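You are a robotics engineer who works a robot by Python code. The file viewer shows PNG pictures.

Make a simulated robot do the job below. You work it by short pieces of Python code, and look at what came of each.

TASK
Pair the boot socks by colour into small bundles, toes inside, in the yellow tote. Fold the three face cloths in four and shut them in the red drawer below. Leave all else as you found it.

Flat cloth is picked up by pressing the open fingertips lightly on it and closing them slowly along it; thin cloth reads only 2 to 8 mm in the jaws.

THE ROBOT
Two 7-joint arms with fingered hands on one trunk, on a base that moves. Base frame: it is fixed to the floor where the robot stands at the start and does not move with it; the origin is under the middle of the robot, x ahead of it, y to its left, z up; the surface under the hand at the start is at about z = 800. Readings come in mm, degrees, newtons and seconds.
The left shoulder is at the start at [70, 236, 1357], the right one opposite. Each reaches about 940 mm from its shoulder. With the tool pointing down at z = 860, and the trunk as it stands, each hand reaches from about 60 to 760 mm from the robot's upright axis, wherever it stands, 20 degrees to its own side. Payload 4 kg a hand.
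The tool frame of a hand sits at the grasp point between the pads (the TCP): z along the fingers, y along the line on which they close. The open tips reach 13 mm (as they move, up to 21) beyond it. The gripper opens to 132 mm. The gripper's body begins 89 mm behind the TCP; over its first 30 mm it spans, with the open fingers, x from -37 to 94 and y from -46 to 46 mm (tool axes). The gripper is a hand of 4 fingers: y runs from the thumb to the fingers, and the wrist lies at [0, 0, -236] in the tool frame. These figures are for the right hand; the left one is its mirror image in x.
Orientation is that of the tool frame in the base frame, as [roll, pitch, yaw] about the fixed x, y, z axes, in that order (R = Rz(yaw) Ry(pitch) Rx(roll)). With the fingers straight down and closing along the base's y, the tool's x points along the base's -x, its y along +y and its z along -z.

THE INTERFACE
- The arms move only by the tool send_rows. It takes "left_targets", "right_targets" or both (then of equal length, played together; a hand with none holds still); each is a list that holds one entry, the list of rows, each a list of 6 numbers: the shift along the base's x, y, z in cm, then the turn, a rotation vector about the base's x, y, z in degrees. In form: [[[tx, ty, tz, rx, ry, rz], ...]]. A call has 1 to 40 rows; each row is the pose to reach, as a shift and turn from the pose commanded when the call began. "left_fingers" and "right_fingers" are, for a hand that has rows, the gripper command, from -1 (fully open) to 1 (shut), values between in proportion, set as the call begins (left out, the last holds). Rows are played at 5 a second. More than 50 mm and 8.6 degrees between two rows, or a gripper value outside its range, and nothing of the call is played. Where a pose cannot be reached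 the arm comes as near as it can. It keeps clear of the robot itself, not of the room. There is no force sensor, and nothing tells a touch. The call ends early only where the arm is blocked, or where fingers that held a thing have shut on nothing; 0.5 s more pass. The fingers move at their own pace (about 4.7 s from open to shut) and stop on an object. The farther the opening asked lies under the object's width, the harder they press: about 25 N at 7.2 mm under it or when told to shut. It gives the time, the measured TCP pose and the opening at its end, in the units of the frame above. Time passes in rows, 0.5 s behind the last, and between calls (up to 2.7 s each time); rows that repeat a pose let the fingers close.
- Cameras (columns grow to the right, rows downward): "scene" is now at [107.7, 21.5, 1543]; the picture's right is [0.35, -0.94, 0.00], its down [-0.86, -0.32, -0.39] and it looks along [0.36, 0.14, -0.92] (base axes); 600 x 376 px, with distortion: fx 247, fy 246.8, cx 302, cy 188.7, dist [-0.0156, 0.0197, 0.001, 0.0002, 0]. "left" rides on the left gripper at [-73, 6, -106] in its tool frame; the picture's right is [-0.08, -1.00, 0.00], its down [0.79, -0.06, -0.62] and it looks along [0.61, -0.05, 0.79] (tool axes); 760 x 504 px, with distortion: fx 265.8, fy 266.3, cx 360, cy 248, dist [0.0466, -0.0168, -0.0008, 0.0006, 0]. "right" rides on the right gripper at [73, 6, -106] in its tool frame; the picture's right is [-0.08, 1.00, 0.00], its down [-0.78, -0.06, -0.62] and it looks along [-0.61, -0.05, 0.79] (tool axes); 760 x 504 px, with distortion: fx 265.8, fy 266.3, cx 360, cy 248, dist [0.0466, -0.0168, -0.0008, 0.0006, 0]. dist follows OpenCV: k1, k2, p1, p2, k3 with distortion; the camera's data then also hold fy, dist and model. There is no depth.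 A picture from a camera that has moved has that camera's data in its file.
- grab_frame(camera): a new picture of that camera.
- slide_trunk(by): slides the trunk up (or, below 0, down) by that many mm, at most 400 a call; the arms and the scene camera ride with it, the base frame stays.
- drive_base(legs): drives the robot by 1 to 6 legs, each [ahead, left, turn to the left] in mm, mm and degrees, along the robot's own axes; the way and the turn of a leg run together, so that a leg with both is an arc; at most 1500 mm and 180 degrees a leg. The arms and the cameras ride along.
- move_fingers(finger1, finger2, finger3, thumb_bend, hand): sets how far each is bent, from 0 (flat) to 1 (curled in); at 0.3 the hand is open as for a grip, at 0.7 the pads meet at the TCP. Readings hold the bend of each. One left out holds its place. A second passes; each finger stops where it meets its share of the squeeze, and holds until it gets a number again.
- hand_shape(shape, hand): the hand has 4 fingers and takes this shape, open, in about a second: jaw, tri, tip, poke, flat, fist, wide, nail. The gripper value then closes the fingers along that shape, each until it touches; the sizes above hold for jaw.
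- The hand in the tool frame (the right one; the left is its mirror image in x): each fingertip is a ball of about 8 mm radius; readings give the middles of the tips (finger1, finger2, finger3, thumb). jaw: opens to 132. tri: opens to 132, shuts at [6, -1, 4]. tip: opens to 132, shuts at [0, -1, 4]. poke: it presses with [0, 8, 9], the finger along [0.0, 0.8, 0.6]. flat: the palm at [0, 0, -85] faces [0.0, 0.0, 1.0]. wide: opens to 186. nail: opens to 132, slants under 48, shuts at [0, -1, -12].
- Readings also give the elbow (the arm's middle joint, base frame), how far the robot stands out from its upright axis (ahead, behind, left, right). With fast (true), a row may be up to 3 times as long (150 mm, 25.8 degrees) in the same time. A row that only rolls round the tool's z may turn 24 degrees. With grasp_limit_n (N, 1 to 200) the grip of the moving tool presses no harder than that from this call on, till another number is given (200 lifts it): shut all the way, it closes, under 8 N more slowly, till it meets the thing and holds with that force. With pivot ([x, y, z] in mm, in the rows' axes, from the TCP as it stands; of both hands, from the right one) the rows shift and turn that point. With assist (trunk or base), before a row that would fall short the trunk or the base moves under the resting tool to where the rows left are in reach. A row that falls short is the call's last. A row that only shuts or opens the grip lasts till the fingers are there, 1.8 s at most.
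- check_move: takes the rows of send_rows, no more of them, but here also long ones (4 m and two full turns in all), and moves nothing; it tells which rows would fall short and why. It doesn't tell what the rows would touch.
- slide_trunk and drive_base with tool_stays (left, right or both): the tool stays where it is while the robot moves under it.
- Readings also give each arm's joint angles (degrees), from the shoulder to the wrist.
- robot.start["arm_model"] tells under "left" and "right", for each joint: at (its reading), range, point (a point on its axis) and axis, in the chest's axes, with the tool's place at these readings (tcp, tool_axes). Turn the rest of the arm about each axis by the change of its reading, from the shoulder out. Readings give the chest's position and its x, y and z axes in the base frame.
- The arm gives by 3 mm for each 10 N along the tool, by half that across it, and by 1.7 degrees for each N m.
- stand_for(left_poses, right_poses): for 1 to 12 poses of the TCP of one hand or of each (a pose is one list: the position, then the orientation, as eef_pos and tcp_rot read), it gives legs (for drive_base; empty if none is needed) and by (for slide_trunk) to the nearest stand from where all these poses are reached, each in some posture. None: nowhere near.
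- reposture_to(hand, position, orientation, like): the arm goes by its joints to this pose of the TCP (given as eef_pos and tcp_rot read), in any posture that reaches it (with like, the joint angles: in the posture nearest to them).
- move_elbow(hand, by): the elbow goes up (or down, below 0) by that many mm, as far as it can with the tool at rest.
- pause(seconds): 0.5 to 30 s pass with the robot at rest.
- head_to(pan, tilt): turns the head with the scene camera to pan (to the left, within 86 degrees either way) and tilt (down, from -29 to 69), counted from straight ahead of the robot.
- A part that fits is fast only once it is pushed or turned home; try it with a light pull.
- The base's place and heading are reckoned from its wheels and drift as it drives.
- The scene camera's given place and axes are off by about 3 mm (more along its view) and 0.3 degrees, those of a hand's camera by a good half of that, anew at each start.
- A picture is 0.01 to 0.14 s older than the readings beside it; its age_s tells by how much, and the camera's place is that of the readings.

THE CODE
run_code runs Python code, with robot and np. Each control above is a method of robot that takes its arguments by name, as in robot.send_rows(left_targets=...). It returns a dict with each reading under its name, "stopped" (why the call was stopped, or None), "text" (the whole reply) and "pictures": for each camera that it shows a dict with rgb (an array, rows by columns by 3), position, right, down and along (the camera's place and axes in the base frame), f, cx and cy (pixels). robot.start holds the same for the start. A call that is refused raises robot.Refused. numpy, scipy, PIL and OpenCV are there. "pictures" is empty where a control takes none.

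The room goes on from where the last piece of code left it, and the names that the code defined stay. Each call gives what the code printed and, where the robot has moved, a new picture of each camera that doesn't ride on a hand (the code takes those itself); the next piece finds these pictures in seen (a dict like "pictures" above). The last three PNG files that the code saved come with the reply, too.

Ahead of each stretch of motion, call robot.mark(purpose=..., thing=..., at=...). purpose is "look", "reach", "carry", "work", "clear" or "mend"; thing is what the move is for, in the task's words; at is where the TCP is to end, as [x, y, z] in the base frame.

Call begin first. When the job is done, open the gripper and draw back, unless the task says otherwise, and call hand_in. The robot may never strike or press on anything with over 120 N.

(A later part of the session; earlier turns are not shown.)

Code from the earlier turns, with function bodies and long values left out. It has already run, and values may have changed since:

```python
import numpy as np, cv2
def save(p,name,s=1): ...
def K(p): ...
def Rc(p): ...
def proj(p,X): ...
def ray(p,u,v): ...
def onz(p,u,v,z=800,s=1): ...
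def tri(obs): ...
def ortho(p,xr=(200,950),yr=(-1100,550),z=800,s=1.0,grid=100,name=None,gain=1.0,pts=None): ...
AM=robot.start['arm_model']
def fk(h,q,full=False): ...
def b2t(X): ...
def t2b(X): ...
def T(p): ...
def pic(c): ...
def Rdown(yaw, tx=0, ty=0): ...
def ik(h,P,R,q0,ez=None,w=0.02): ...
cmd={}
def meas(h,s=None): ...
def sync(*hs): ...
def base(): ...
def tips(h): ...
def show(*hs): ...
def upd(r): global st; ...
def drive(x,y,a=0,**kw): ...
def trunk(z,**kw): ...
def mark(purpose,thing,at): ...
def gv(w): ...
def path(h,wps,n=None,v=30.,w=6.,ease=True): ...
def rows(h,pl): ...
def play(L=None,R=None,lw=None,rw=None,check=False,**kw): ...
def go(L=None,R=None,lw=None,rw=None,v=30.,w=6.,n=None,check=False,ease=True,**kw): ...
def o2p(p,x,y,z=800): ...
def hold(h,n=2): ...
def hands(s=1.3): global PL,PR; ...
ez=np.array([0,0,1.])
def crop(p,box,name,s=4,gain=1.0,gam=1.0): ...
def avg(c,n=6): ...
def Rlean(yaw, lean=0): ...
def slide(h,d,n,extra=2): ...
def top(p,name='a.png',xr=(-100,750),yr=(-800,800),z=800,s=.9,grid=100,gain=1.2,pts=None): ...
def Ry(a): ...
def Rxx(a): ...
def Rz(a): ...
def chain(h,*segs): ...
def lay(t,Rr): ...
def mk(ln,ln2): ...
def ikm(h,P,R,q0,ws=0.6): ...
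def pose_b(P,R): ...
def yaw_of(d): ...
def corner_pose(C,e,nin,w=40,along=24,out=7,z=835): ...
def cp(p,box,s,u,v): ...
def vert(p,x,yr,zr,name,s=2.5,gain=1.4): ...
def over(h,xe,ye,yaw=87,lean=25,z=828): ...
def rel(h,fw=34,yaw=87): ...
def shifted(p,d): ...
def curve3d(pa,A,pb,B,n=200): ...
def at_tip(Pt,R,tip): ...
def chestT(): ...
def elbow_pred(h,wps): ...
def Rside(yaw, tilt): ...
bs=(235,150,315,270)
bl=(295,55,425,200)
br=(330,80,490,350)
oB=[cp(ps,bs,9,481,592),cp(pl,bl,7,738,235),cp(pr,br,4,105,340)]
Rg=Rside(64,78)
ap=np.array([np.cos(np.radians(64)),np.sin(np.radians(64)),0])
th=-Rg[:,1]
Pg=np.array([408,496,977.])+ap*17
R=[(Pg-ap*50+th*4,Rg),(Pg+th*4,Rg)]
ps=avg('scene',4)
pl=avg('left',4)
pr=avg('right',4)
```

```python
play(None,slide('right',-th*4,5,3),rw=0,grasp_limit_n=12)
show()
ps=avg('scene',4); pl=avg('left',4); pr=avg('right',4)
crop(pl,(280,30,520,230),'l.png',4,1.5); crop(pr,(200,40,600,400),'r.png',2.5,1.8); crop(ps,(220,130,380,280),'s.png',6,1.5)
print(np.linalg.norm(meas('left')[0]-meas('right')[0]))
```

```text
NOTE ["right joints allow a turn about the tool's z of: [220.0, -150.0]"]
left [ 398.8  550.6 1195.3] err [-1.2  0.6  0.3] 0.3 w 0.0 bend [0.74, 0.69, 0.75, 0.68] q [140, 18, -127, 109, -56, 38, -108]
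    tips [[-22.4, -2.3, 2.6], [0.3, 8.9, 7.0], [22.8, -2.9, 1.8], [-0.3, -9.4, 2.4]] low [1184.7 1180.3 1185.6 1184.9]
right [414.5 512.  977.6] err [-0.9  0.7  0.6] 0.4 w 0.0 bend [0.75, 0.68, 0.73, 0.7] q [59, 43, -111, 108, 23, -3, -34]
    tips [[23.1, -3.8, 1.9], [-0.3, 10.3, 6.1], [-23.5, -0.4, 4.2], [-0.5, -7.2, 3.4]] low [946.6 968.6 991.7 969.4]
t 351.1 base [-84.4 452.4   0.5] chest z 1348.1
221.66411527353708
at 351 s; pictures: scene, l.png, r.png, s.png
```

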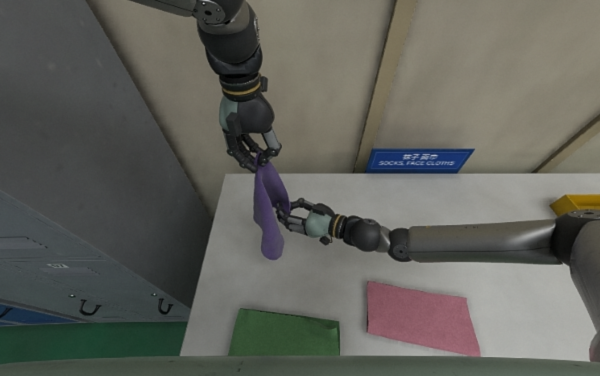

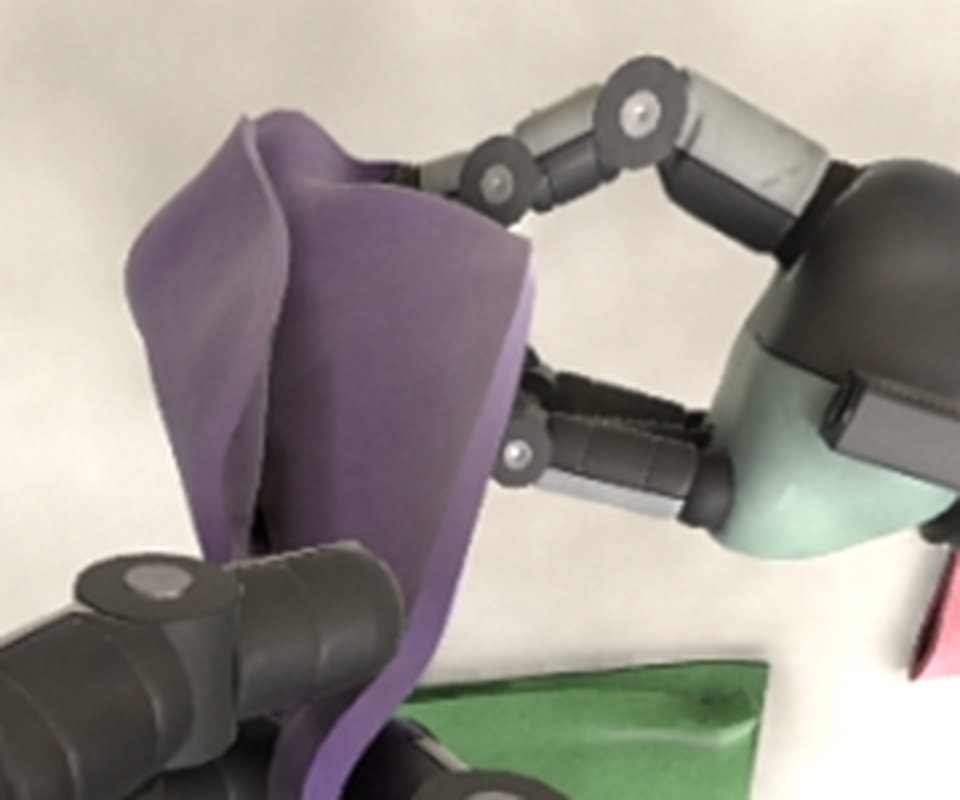

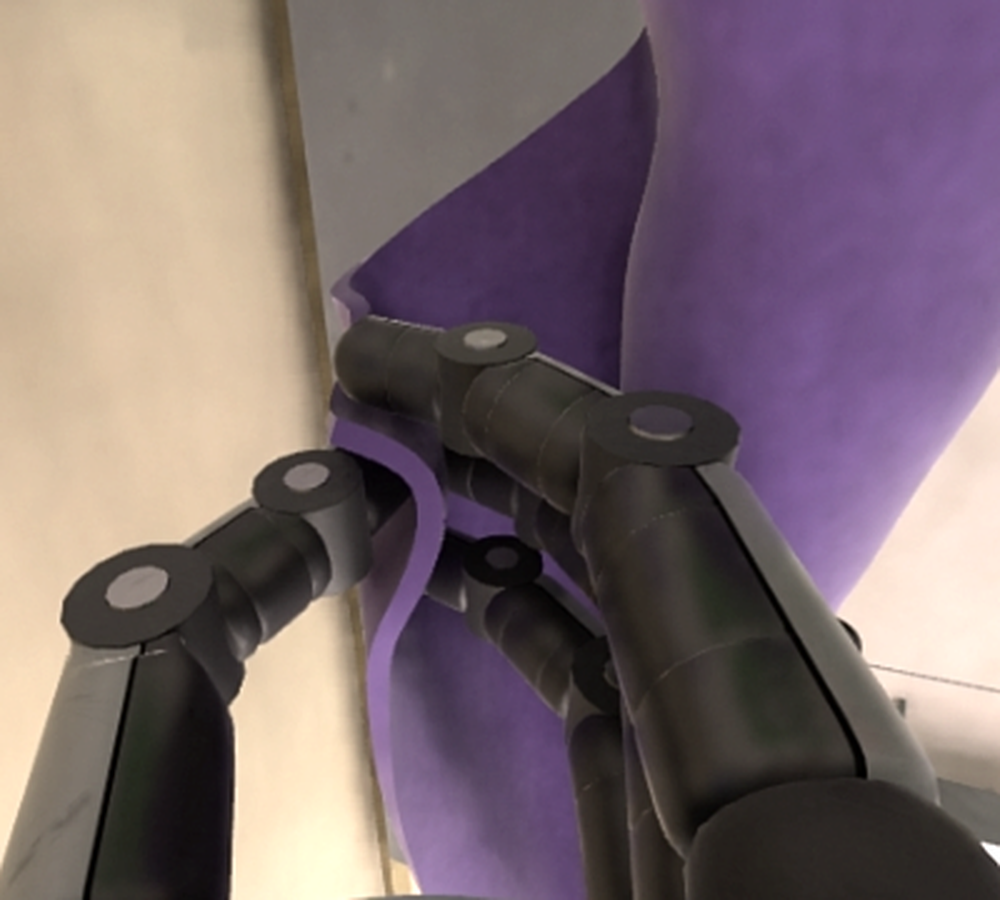

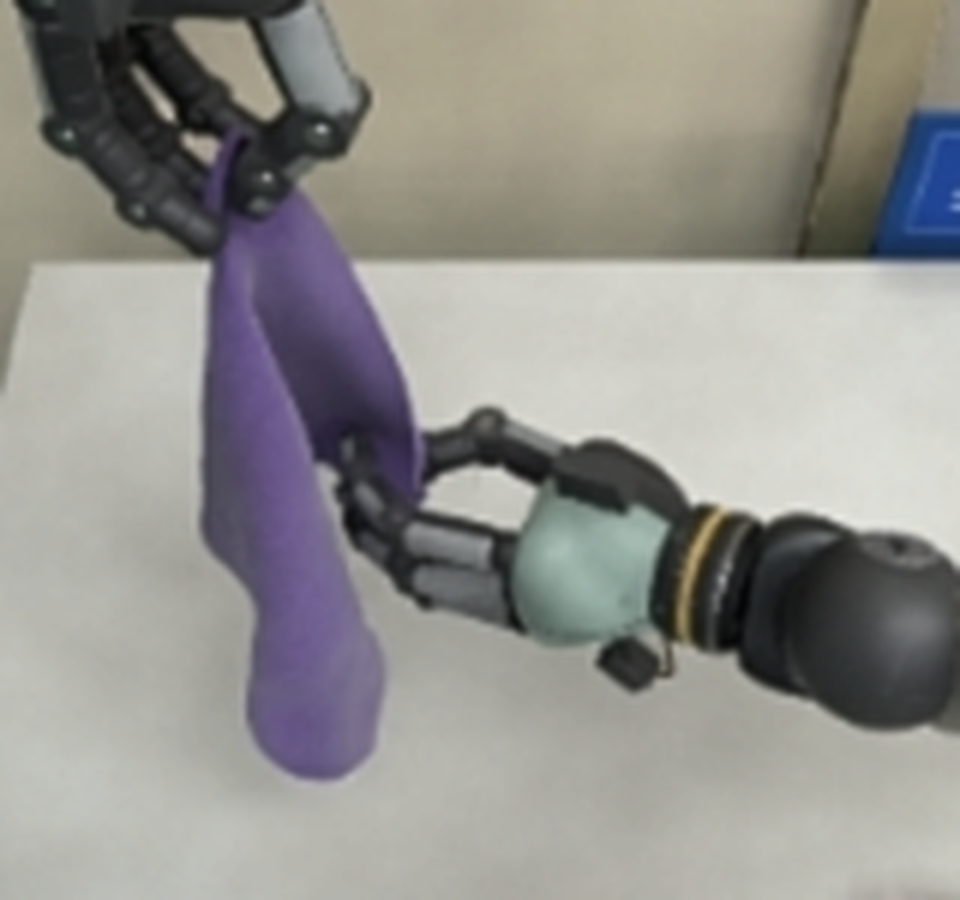

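```python
print(AM['left']['range'])
n=16; Lr=[];Rr_=[]
PL0,PR0=cmd['left'][0],cmd['right'][0]
PL1=np.array([405,570,1137.]); PR1=np.array([405,352,1137.])
d0=PR0-PL0; d1=PR1-PL1
a0=d0/np.linalg.norm(d0); a1=d1/np.linalg.norm(d1); om=np.arccos(a0@a1)
for i in range(1,n+1):
    t=i/n; t=.6*t+.4*(3*t*t-2*t**3)
    a=(np.sin((1-t)*om)*a0+np.sin(t*om)*a1)/np.sin(om)
    dist=(1-t)*np.linalg.norm(d0)+t*np.linalg.norm(d1)-8*np.sin(np.pi*t)
    PL=PL0+(PL1-PL0)*np.array([t,t,t*t])
    Lr.append((PL,Rdown(-15-35*t))); Rr_.append((PL+a*dist,Rside(64+26*t,78*(1-t))))
if play(Lr,Rr_,check=True):
    mark('work','purple face cloth',PR1)
    play(Lr,Rr_)
    show()
ps=avg('scene',3); pl=avg('left',3); pr=avg('right',3)
save(pl,'l.png',1.5); save(pr,'r.png',1.5); crop(ps,(180,80,420,280),'s.png',4.5,1.3)
```

```text
[[-66.0, 170.0], [-23.0, 147.0], [-147.0, 147.0], [2.0, 144.0], [-84.0, 84.0], [-115.0, 115.0], [-172.0, 172.0]]
every row is in reach
NOTE ["left joints allow a turn about the tool's z of: [30.0, -320.0]", "right joints allow a turn about the tool's z of: [180.0, -170.0]"]
left [ 403.7  570.4 1138.3] err [-1.3  0.4  1.3] 0.3 w 0.0 bend [0.74, 0.69, 0.75, 0.68] q [134, 20, -129, 112, -55, 30, -144]
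    tips [[-22.4, -2.3, 2.6], [0.3, 8.9, 7.0], [22.8, -2.9, 1.8], [-0.3, -9.4, 2.4]] low [1127.8 1123.3 1128.4 1127.9]
right [ 404.1  355.2 1138.2] err [-0.9  3.2  1.2] 0.2 w 0.0 bend [0.75, 0.67, 0.73, 0.7] q [123, 24, -115, 110, -71, 25, -6]
    tips [[23.1, -3.8, 1.9], [0.5, 11.8, 5.8], [-23.5, -0.4, 4.2], [-0.8, -5.7, 3.8]] low [1128.4 1124.4 1126.  1126.4]
t 354.9 base [-84.4 452.4   0.5] chest z 1348.3
at 355 s; pictures: scene, l.png, r.png, s.png
```

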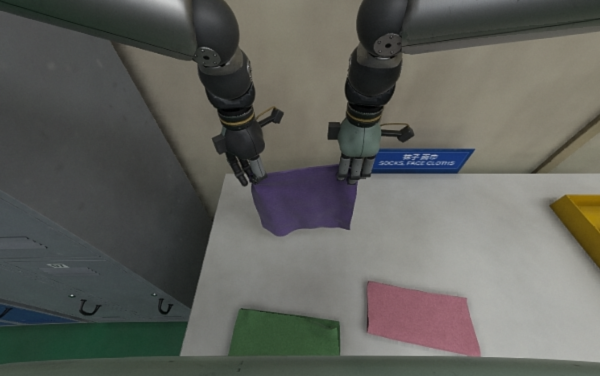

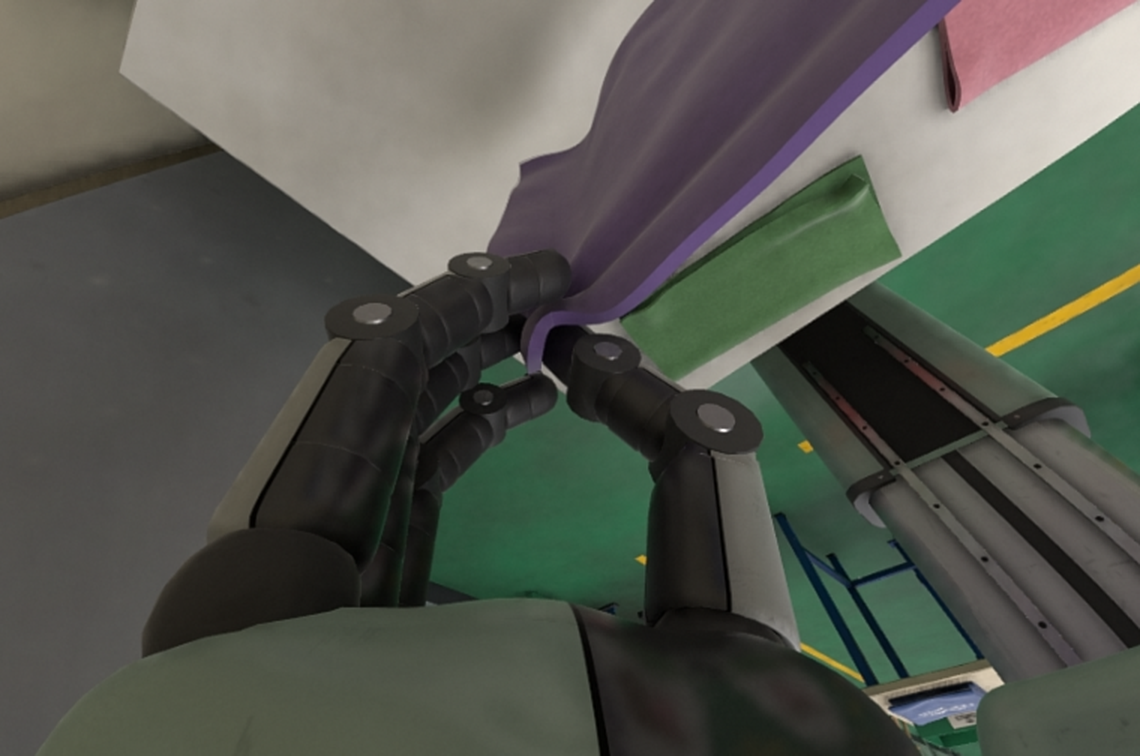

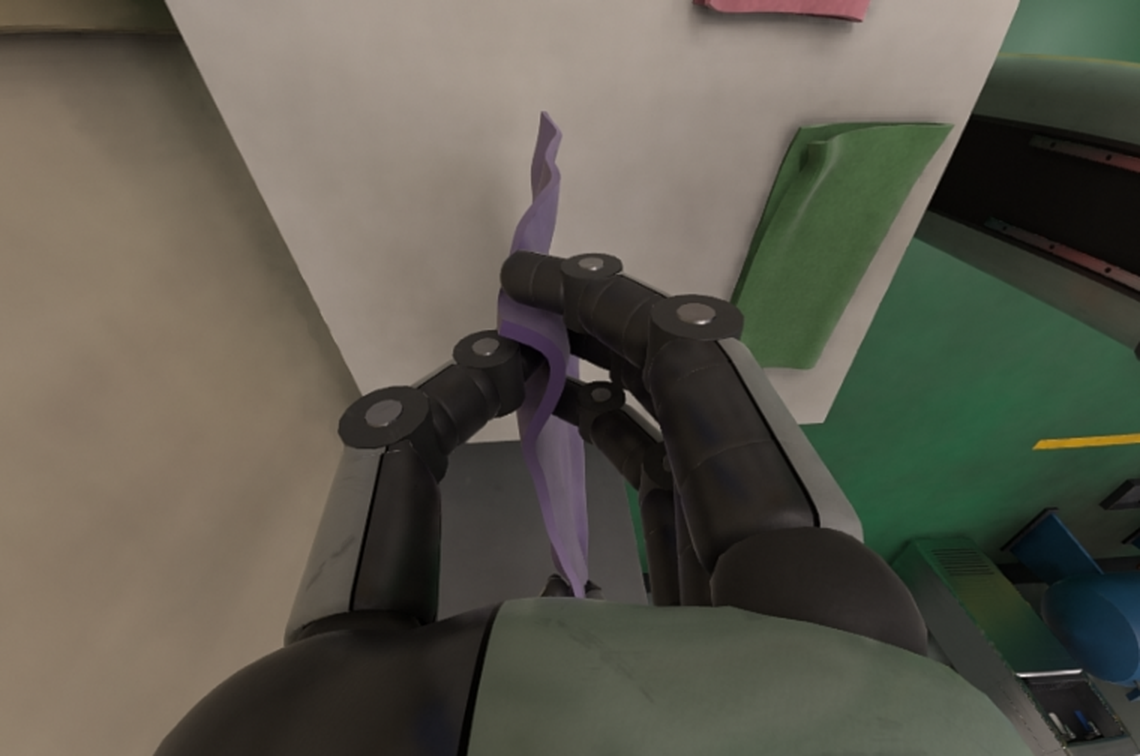

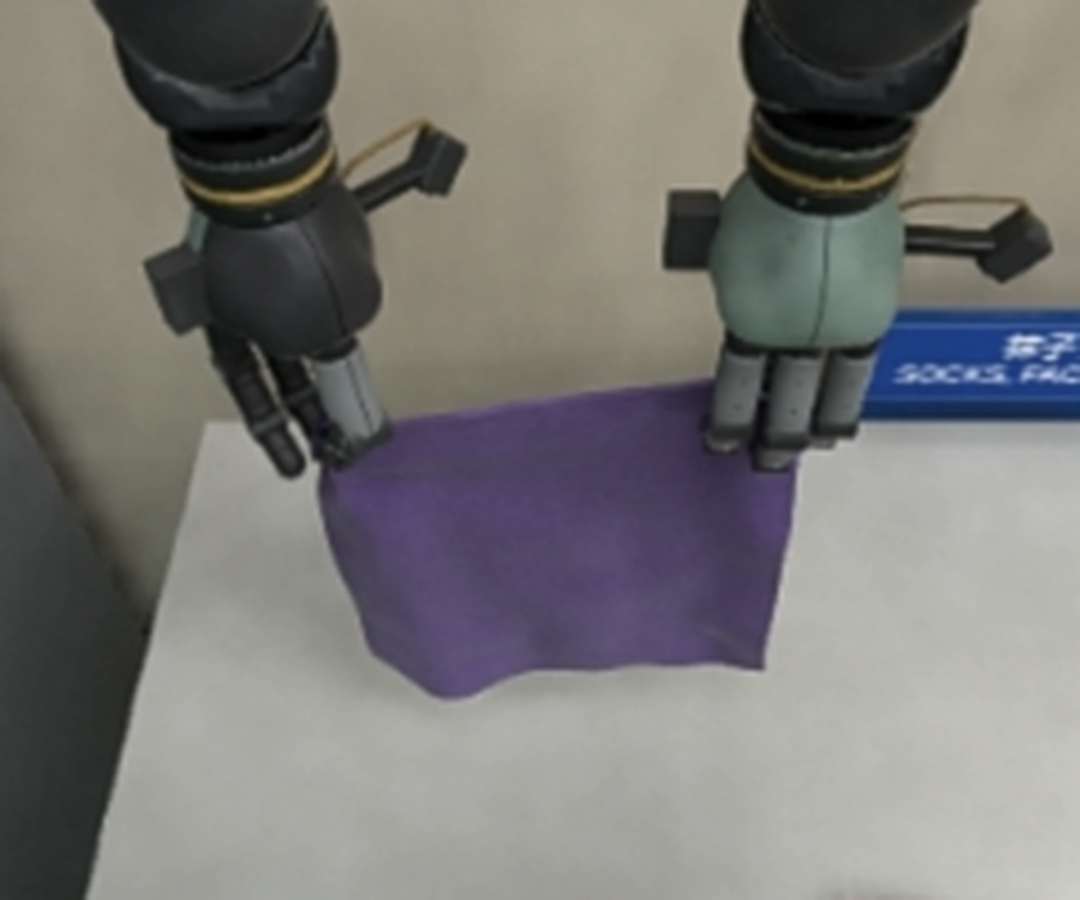

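```python
b=(180,80,420,280)
print(tri([cp(ps,b,4.5,765,668),(pr,544,112,1.5)]), tri([cp(ps,b,4.5,370,648),(pl,521,163,1.5)]))
print('top edge R',tri([cp(ps,b,4.5,700,381),(pr,527,440,1.5)]))
def lay(h,y,Rs):
    x0=405
    W=[(x0-6,1095),(x0-40,1045),(x0-110,975),(x0-170,922),(x0-222,888)]
    return [([x,y,z],Rs) for x,z in W]
L=lay('left',568,Rdown(-45)); R=lay('right',354,Rdown(90))
print(go(L,R,v=22,check=True))
elbow_pred('left',[cmd['left']]+L); elbow_pred('right',[cmd['right']]+R)
top(ps,'a.png',(100,500),(200,750),s=2,grid=50)
```

```text
(array([400.1, 314.5, 901.3]), [2.2, 2.2]) (array([420.3, 577.6, 890.3]), [2.9, 2.9])
top edge R (array([ 414.4,  383.2, 1154.9]), [4.7, 4.7])
every row is in reach
True
left [ 405.  570. 1137.] [ 130.   22. -124.  110.  -61.   28. -147.] 0.0 [ 248.  799. 1547.]
left [ 399  568 1095] [ 124.   23. -124.  111.  -61.   22. -140.] 0.0 [ 266.  801. 1519.]
left [ 365  568 1045] [ 118.   24. -123.  117.  -60.   13. -136.] 0.0 [ 280.  809. 1486.]
left [295 568 975] [ 107.   25. -123.  127.  -60.   -2. -128.] 0.0 [ 299.  813. 1429.]
left [235 568 922] [  97.   23. -124.  132.  -61.  -15. -123.] 0.0 [ 312.  803. 1371.]
left [183 568 888] [  89.   20. -126.  134.  -63.  -25. -117.] 0.0 [ 317.  787. 1324.]
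right [ 405.  352. 1137.] [ 130.   21. -124.  110.  -61.   28.   -5.] 0.0 [ 256.  118. 1547.]
right [ 399  354 1095] [ 124.   22. -124.  111.  -60.   22.   -3.] 0.0 [ 273.  117. 1520.]
right [ 365  354 1045] [ 118.   23. -123.  117.  -60.   13.    1.] 0.0 [ 288.  110. 1487.]
right [295 354 975] [ 107.   23. -123.  126.  -60.   -2.    9.] 0.0 [ 308.  110. 1431.]
right [235 354 922] [  97.   21. -124.  131.  -61.  -15.   15.] 0.0 [ 322.  123. 1373.]
right [183 354 888] [  89.   17. -126.  134.  -63.  -25.   21.] 0.0 [ 327.  142. 1325.]
at 357 s; pictures: scene, a.png
```

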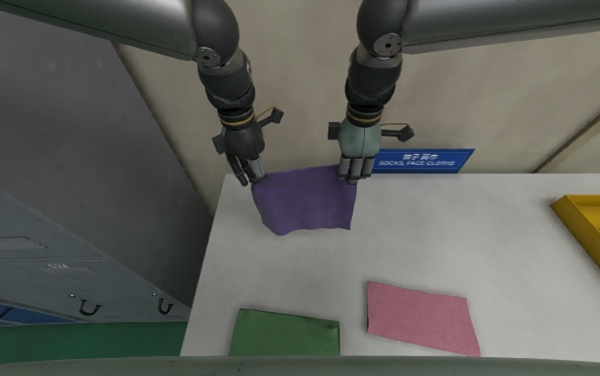

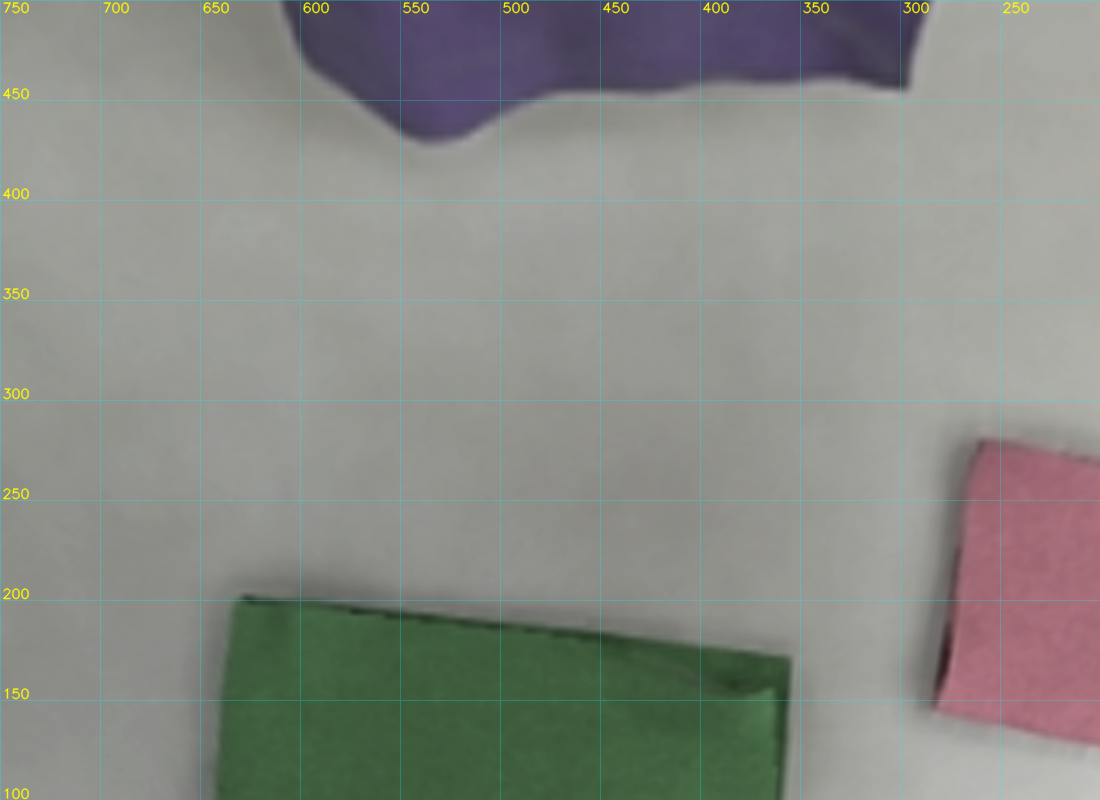

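```python
def lay(h,y,Rs):
    W=[(408,1092),(385,1045),(315,975),(255,922),(198,888)]
    return [([x,y,z],Rs) for x,z in W]
L=lay('left',569,Rdown(-45)); R=lay('right',355,Rdown(90))
mark('work','purple face cloth',(198,569,888))
go(L,R,v=22)
show()
ps=avg('scene',3); pl=avg('left',3); pr=avg('right',3)
save(pl,'l.png',1.5); save(pr,'r.png',1.5); top(ps,'a.png',(100,500),(200,750),s=2,grid=50)
```

```text
NOTE ["left joints allow a turn about the tool's z of: [50.0, -290.0]", "right joints allow a turn about the tool's z of: [150.0, -190.0]"]
left [196.5 570.3 889.2] err [-1.5  1.3  1.2] 0.4 w 0.0 bend [0.74, 0.69, 0.75, 0.68] q [92, 20, -127, 133, -60, -23, -120]
    tips [[-22.4, -2.3, 2.6], [0.3, 8.9, 7.0], [22.8, -2.9, 1.8], [-0.3, -9.4, 2.4]] low [878.6 874.1 879.4 878.9]
right [196.6 357.4 889.2] err [-1.4  2.4  1.2] 0.2 w 0.0 bend [0.75, 0.67, 0.73, 0.7] q [93, 16, -128, 133, -59, -22, 20]
    tips [[23.1, -3.8, 1.9], [0.5, 11.8, 5.8], [-23.5, -0.4, 4.2], [-0.8, -5.7, 3.8]] low [879.3 875.4 877.  877.4]
t 361.4 base [-84.4 452.4   0.5] chest z 1348.0
at 361 s; pictures: scene, l.png, r.png, a.png
```

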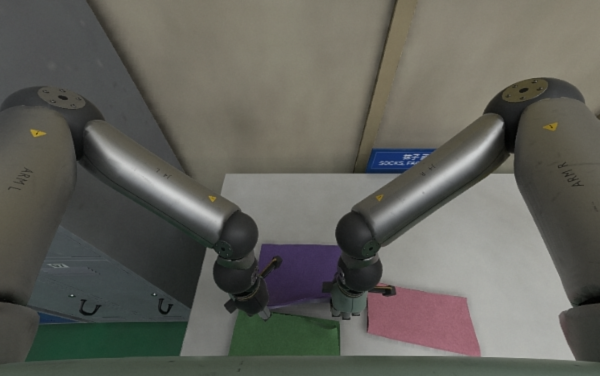

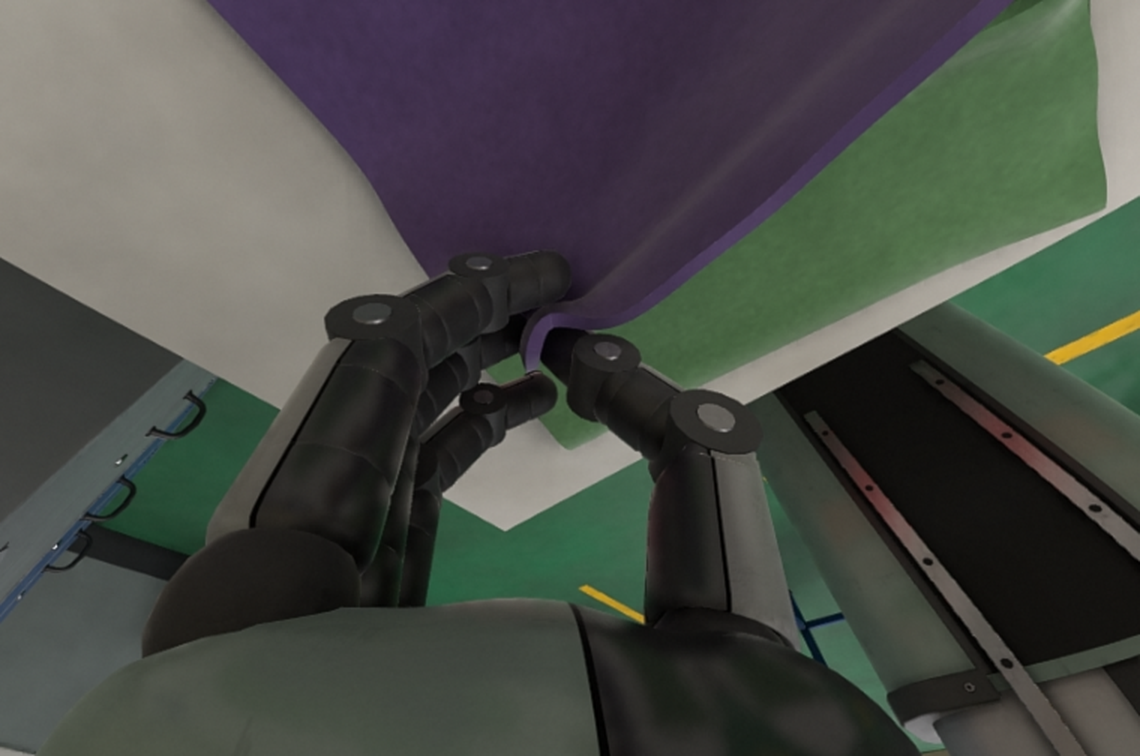

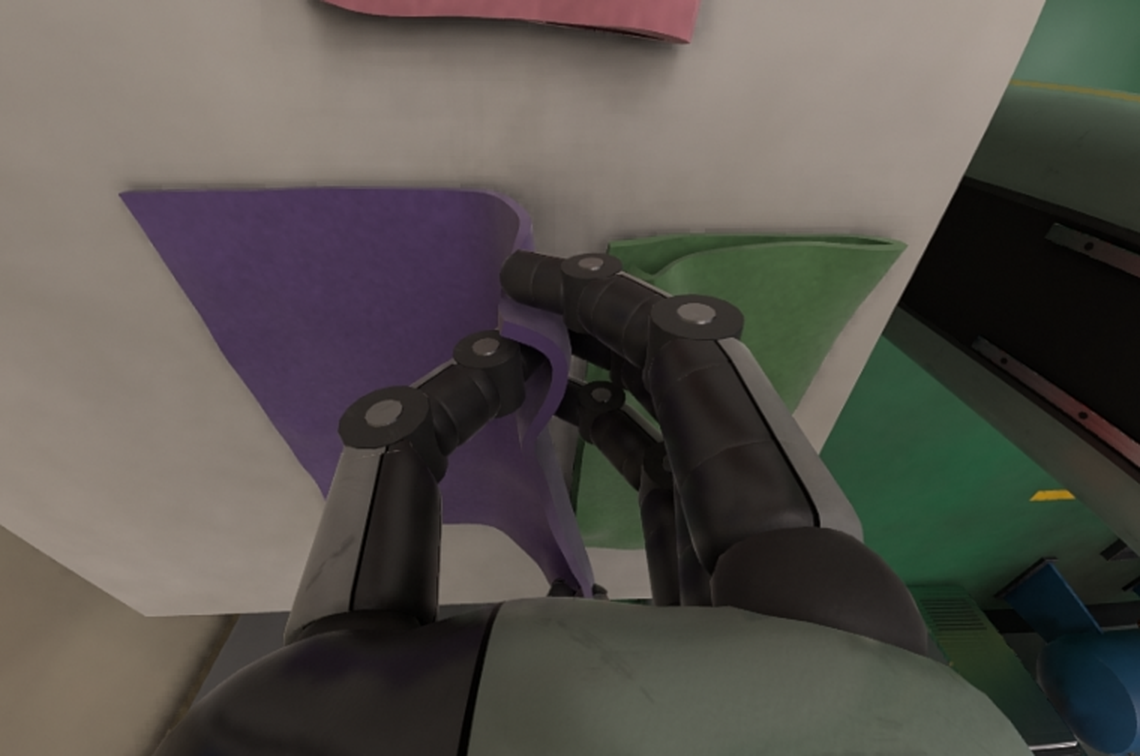

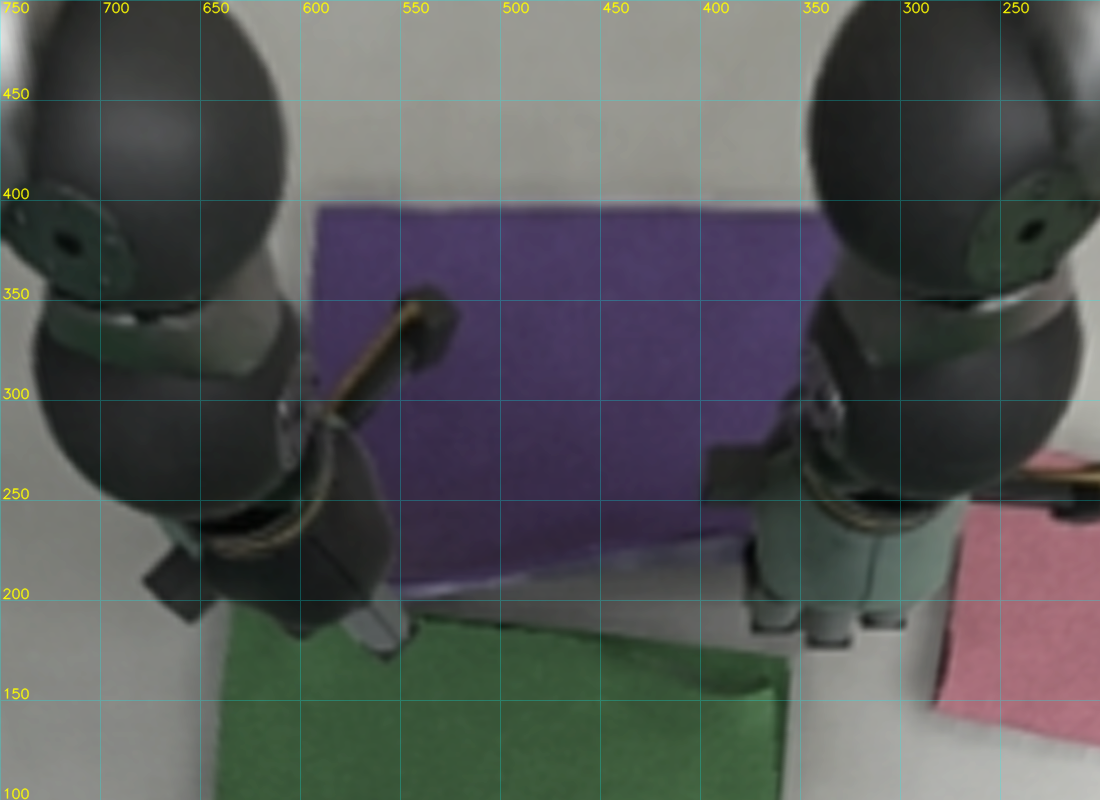

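```python
print(onz(pr,120,195,804,1.5), onz(pr,470,190,804,1.5))
def overW(h,xe,ye,yaw,lean,z):
    P=cmd[h][0]; x0,y0=P[0],P[1]
    fr=[(.22,906,0),(.5,905,.3),(.8,868,.7),(1,z,1)]
    return [([x0+f*(xe-x0),y0+f*(ye-y0),zz],Ry(lean*l)@Rdown(yaw)) for f,zz,l in fr]
print(Ry(20)@np.array([0,0,-1.]))
L=overW('left',374,567,-45,15,836); R=overW('right',366,352,90,20,829)
if go(L,R,v=22,check=True):
    mark('work','purple face cloth',(374,567,836))
    go(L,R,v=22)
    show()
ps=avg('scene',3); pl=avg('left',3); pr=avg('right',3)
save(pl,'l.png',1.5); save(pr,'r.png',1.5); top(ps,'a.png',(100,500),(200,750),s=2,grid=50)
```

```text
[380.7 319.5 804. ] [226.1 327.6 804. ]
[-0.3  0.  -0.9]
every row is in reach
NOTE ["left joints allow a turn about the tool's z of: [20.0, -340.0]", "right joints allow a turn about the tool's z of: [200.0, -160.0]"]
left [373.2 567.4 835.9] err [-0.8  0.4 -0.1] 0.4 w 0.0 bend [0.74, 0.69, 0.75, 0.68] q [88, 15, -128, 84, -57, 16, -156]
    tips [[-22.4, -2.3, 2.6], [-0.1, 7.7, 7.5], [22.8, -2.9, 1.8], [-0.3, -9.4, 2.4]] low [821.7 819.2 830.9 827.3]
right [366.  352.7 828.9] err [ 0.   0.7 -0.1] 0.3 w 0.0 bend [0.75, 0.67, 0.73, 0.7] q [86, 12, -128, 79, -59, 21, -22]
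    tips [[23.1, -3.8, 1.9], [0.5, 11.8, 5.8], [-23.5, -0.4, 4.2], [-0.8, -5.7, 3.8]] low [817.8 819.5 816.9 815.4]
t 365.1 base [-84.4 452.4   0.5] chest z 1347.1
at 365 s; pictures: scene, l.png, r.png, a.png
```

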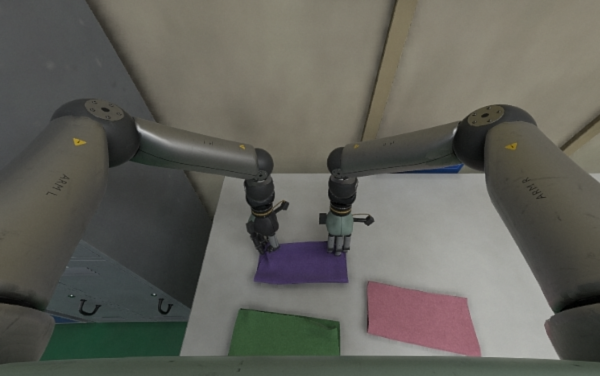

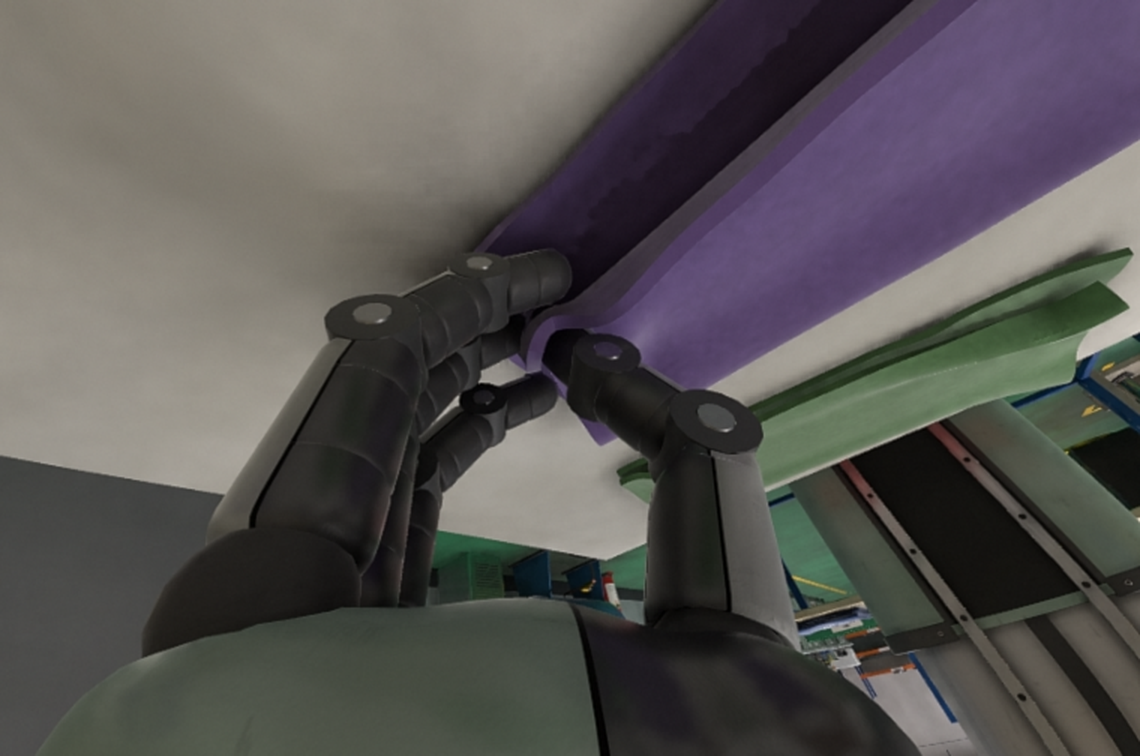

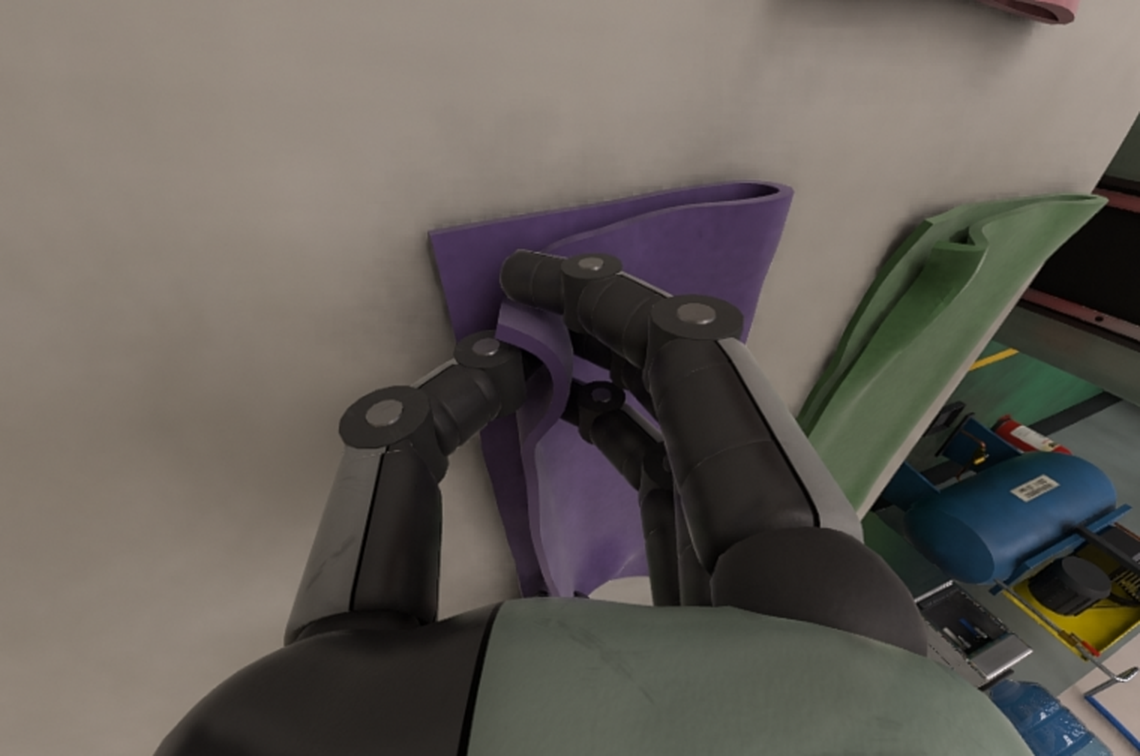

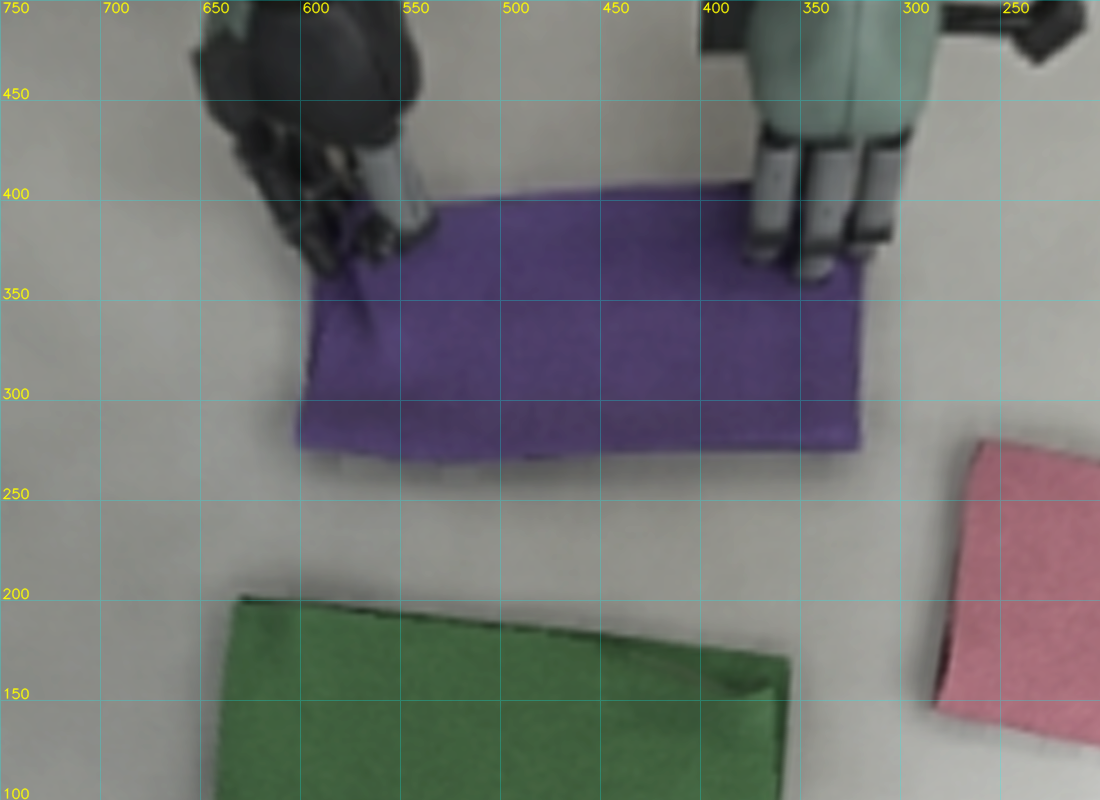

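```python
print('R corner',onz(pr,429,233,804,1.5),'fold',onz(pr,793,188,812,1.5))
print('top corner', [onz(pr,497,335,z,1.5).round() for z in (830,840,850)])
print('L far edge',onz(pl,478,250,804,1.5),onz(pl,715,3,804,1.5),'fold',onz(pl,601,445,810,1.5),onz(pl,900,275,810,1.5))
print('edge mid', tri([(pl,915,5,1.5),(pr,535,530,1.5)]))
curve3d(pl,[(u/1.5,v/1.5) for u,v in [(650,240),(760,148),(900,22)]],pr,[(u/1.5,v/1.5) for u,v in [(530,455),(528,500),(535,550),(548,595)]])
crop(pr,(260,100,540,400),'r.png',3.5,1.8)
```

```text
R corner [390.2 318.3 804. ] fold [258.7 324.7 812. ]
top corner [array([379., 343., 830.]), array([381., 337., 840.]), array([383., 330., 850.])]
L far edge [397. 568. 804.] [401.4 482.  804. ] fold [256.1 610.8 810. ] [263.9 453.1 810. ]
edge mid (array([378.5, 455.3, 826.5]), [2.7, 2.7])
(array([374.3, 522.1, 826.7]), [0.0, 0.0])
(array([376.4, 489.5, 826.5]), [0.0, 0.0])
(array([375.9, 454.7, 820.3]), [0.0, 0.0])
at 365 s; pictures: r.png
```

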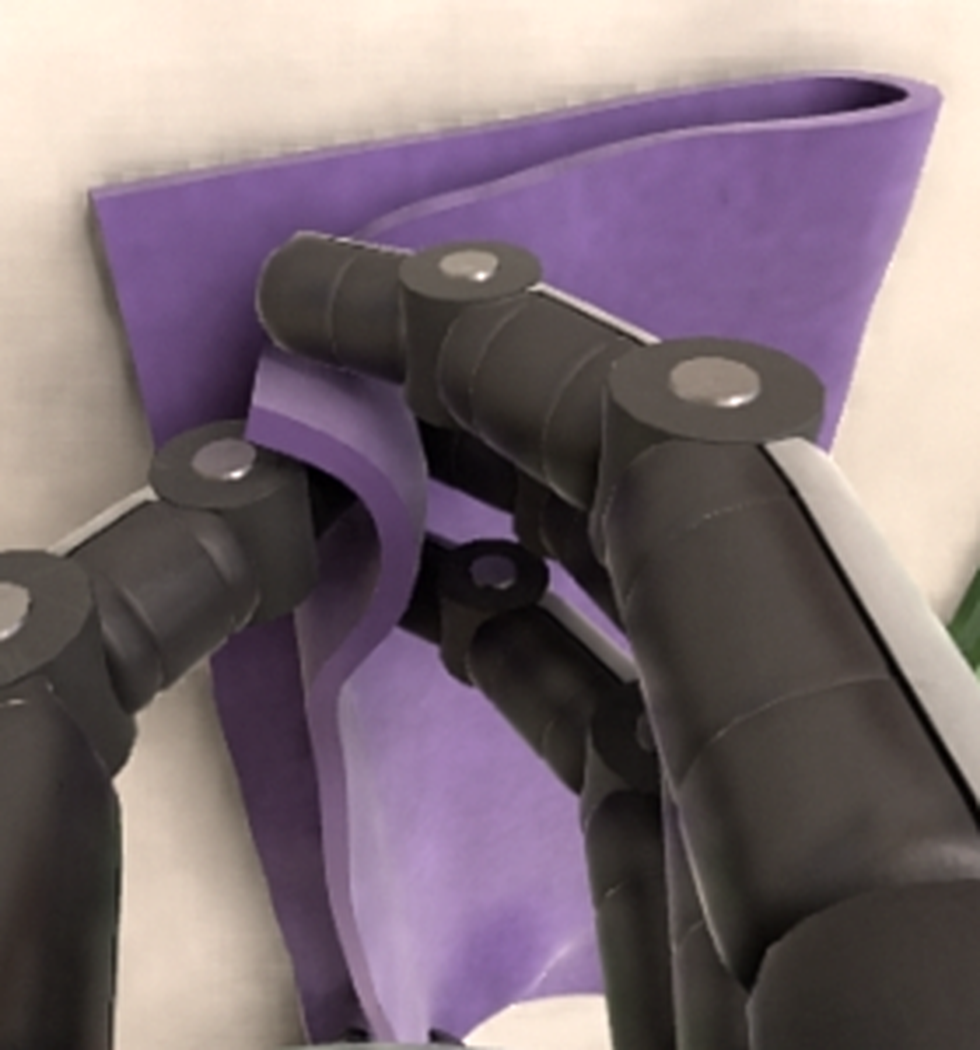

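```python
P=cmd['left'][0]; u=np.array([.8,.6,0])
Lr=chain('left',([(P+u*24+ez*4,Ry(8)@Rdown(-45))],dict(n=8,ease=False)),([(P+u*28+ez*35,Ry(4)@Rdown(-42)),(P+np.array([0,15,100]),Rdown(-25))],dict(n=8)))
Rr_=rel('right',yaw=90)
mark('clear','purple face cloth',Lr[-1][0])
play(Lr,Rr_,lw=44,rw=44)
ps=avg('scene',3); pl=avg('left',3); pr=avg('right',3)
save(pl,'l.png',1.5); save(pr,'r.png',1.5); top(ps,'a.png',(100,500),(200,750),s=2,grid=50)
```

```text
NOTE ["left joints allow a turn about the tool's z of: [50.0, -300.0]", "right joints allow a turn about the tool's z of: [180.0, -170.0]"]
at 369 s; pictures: scene, l.png, r.png, a.png
```

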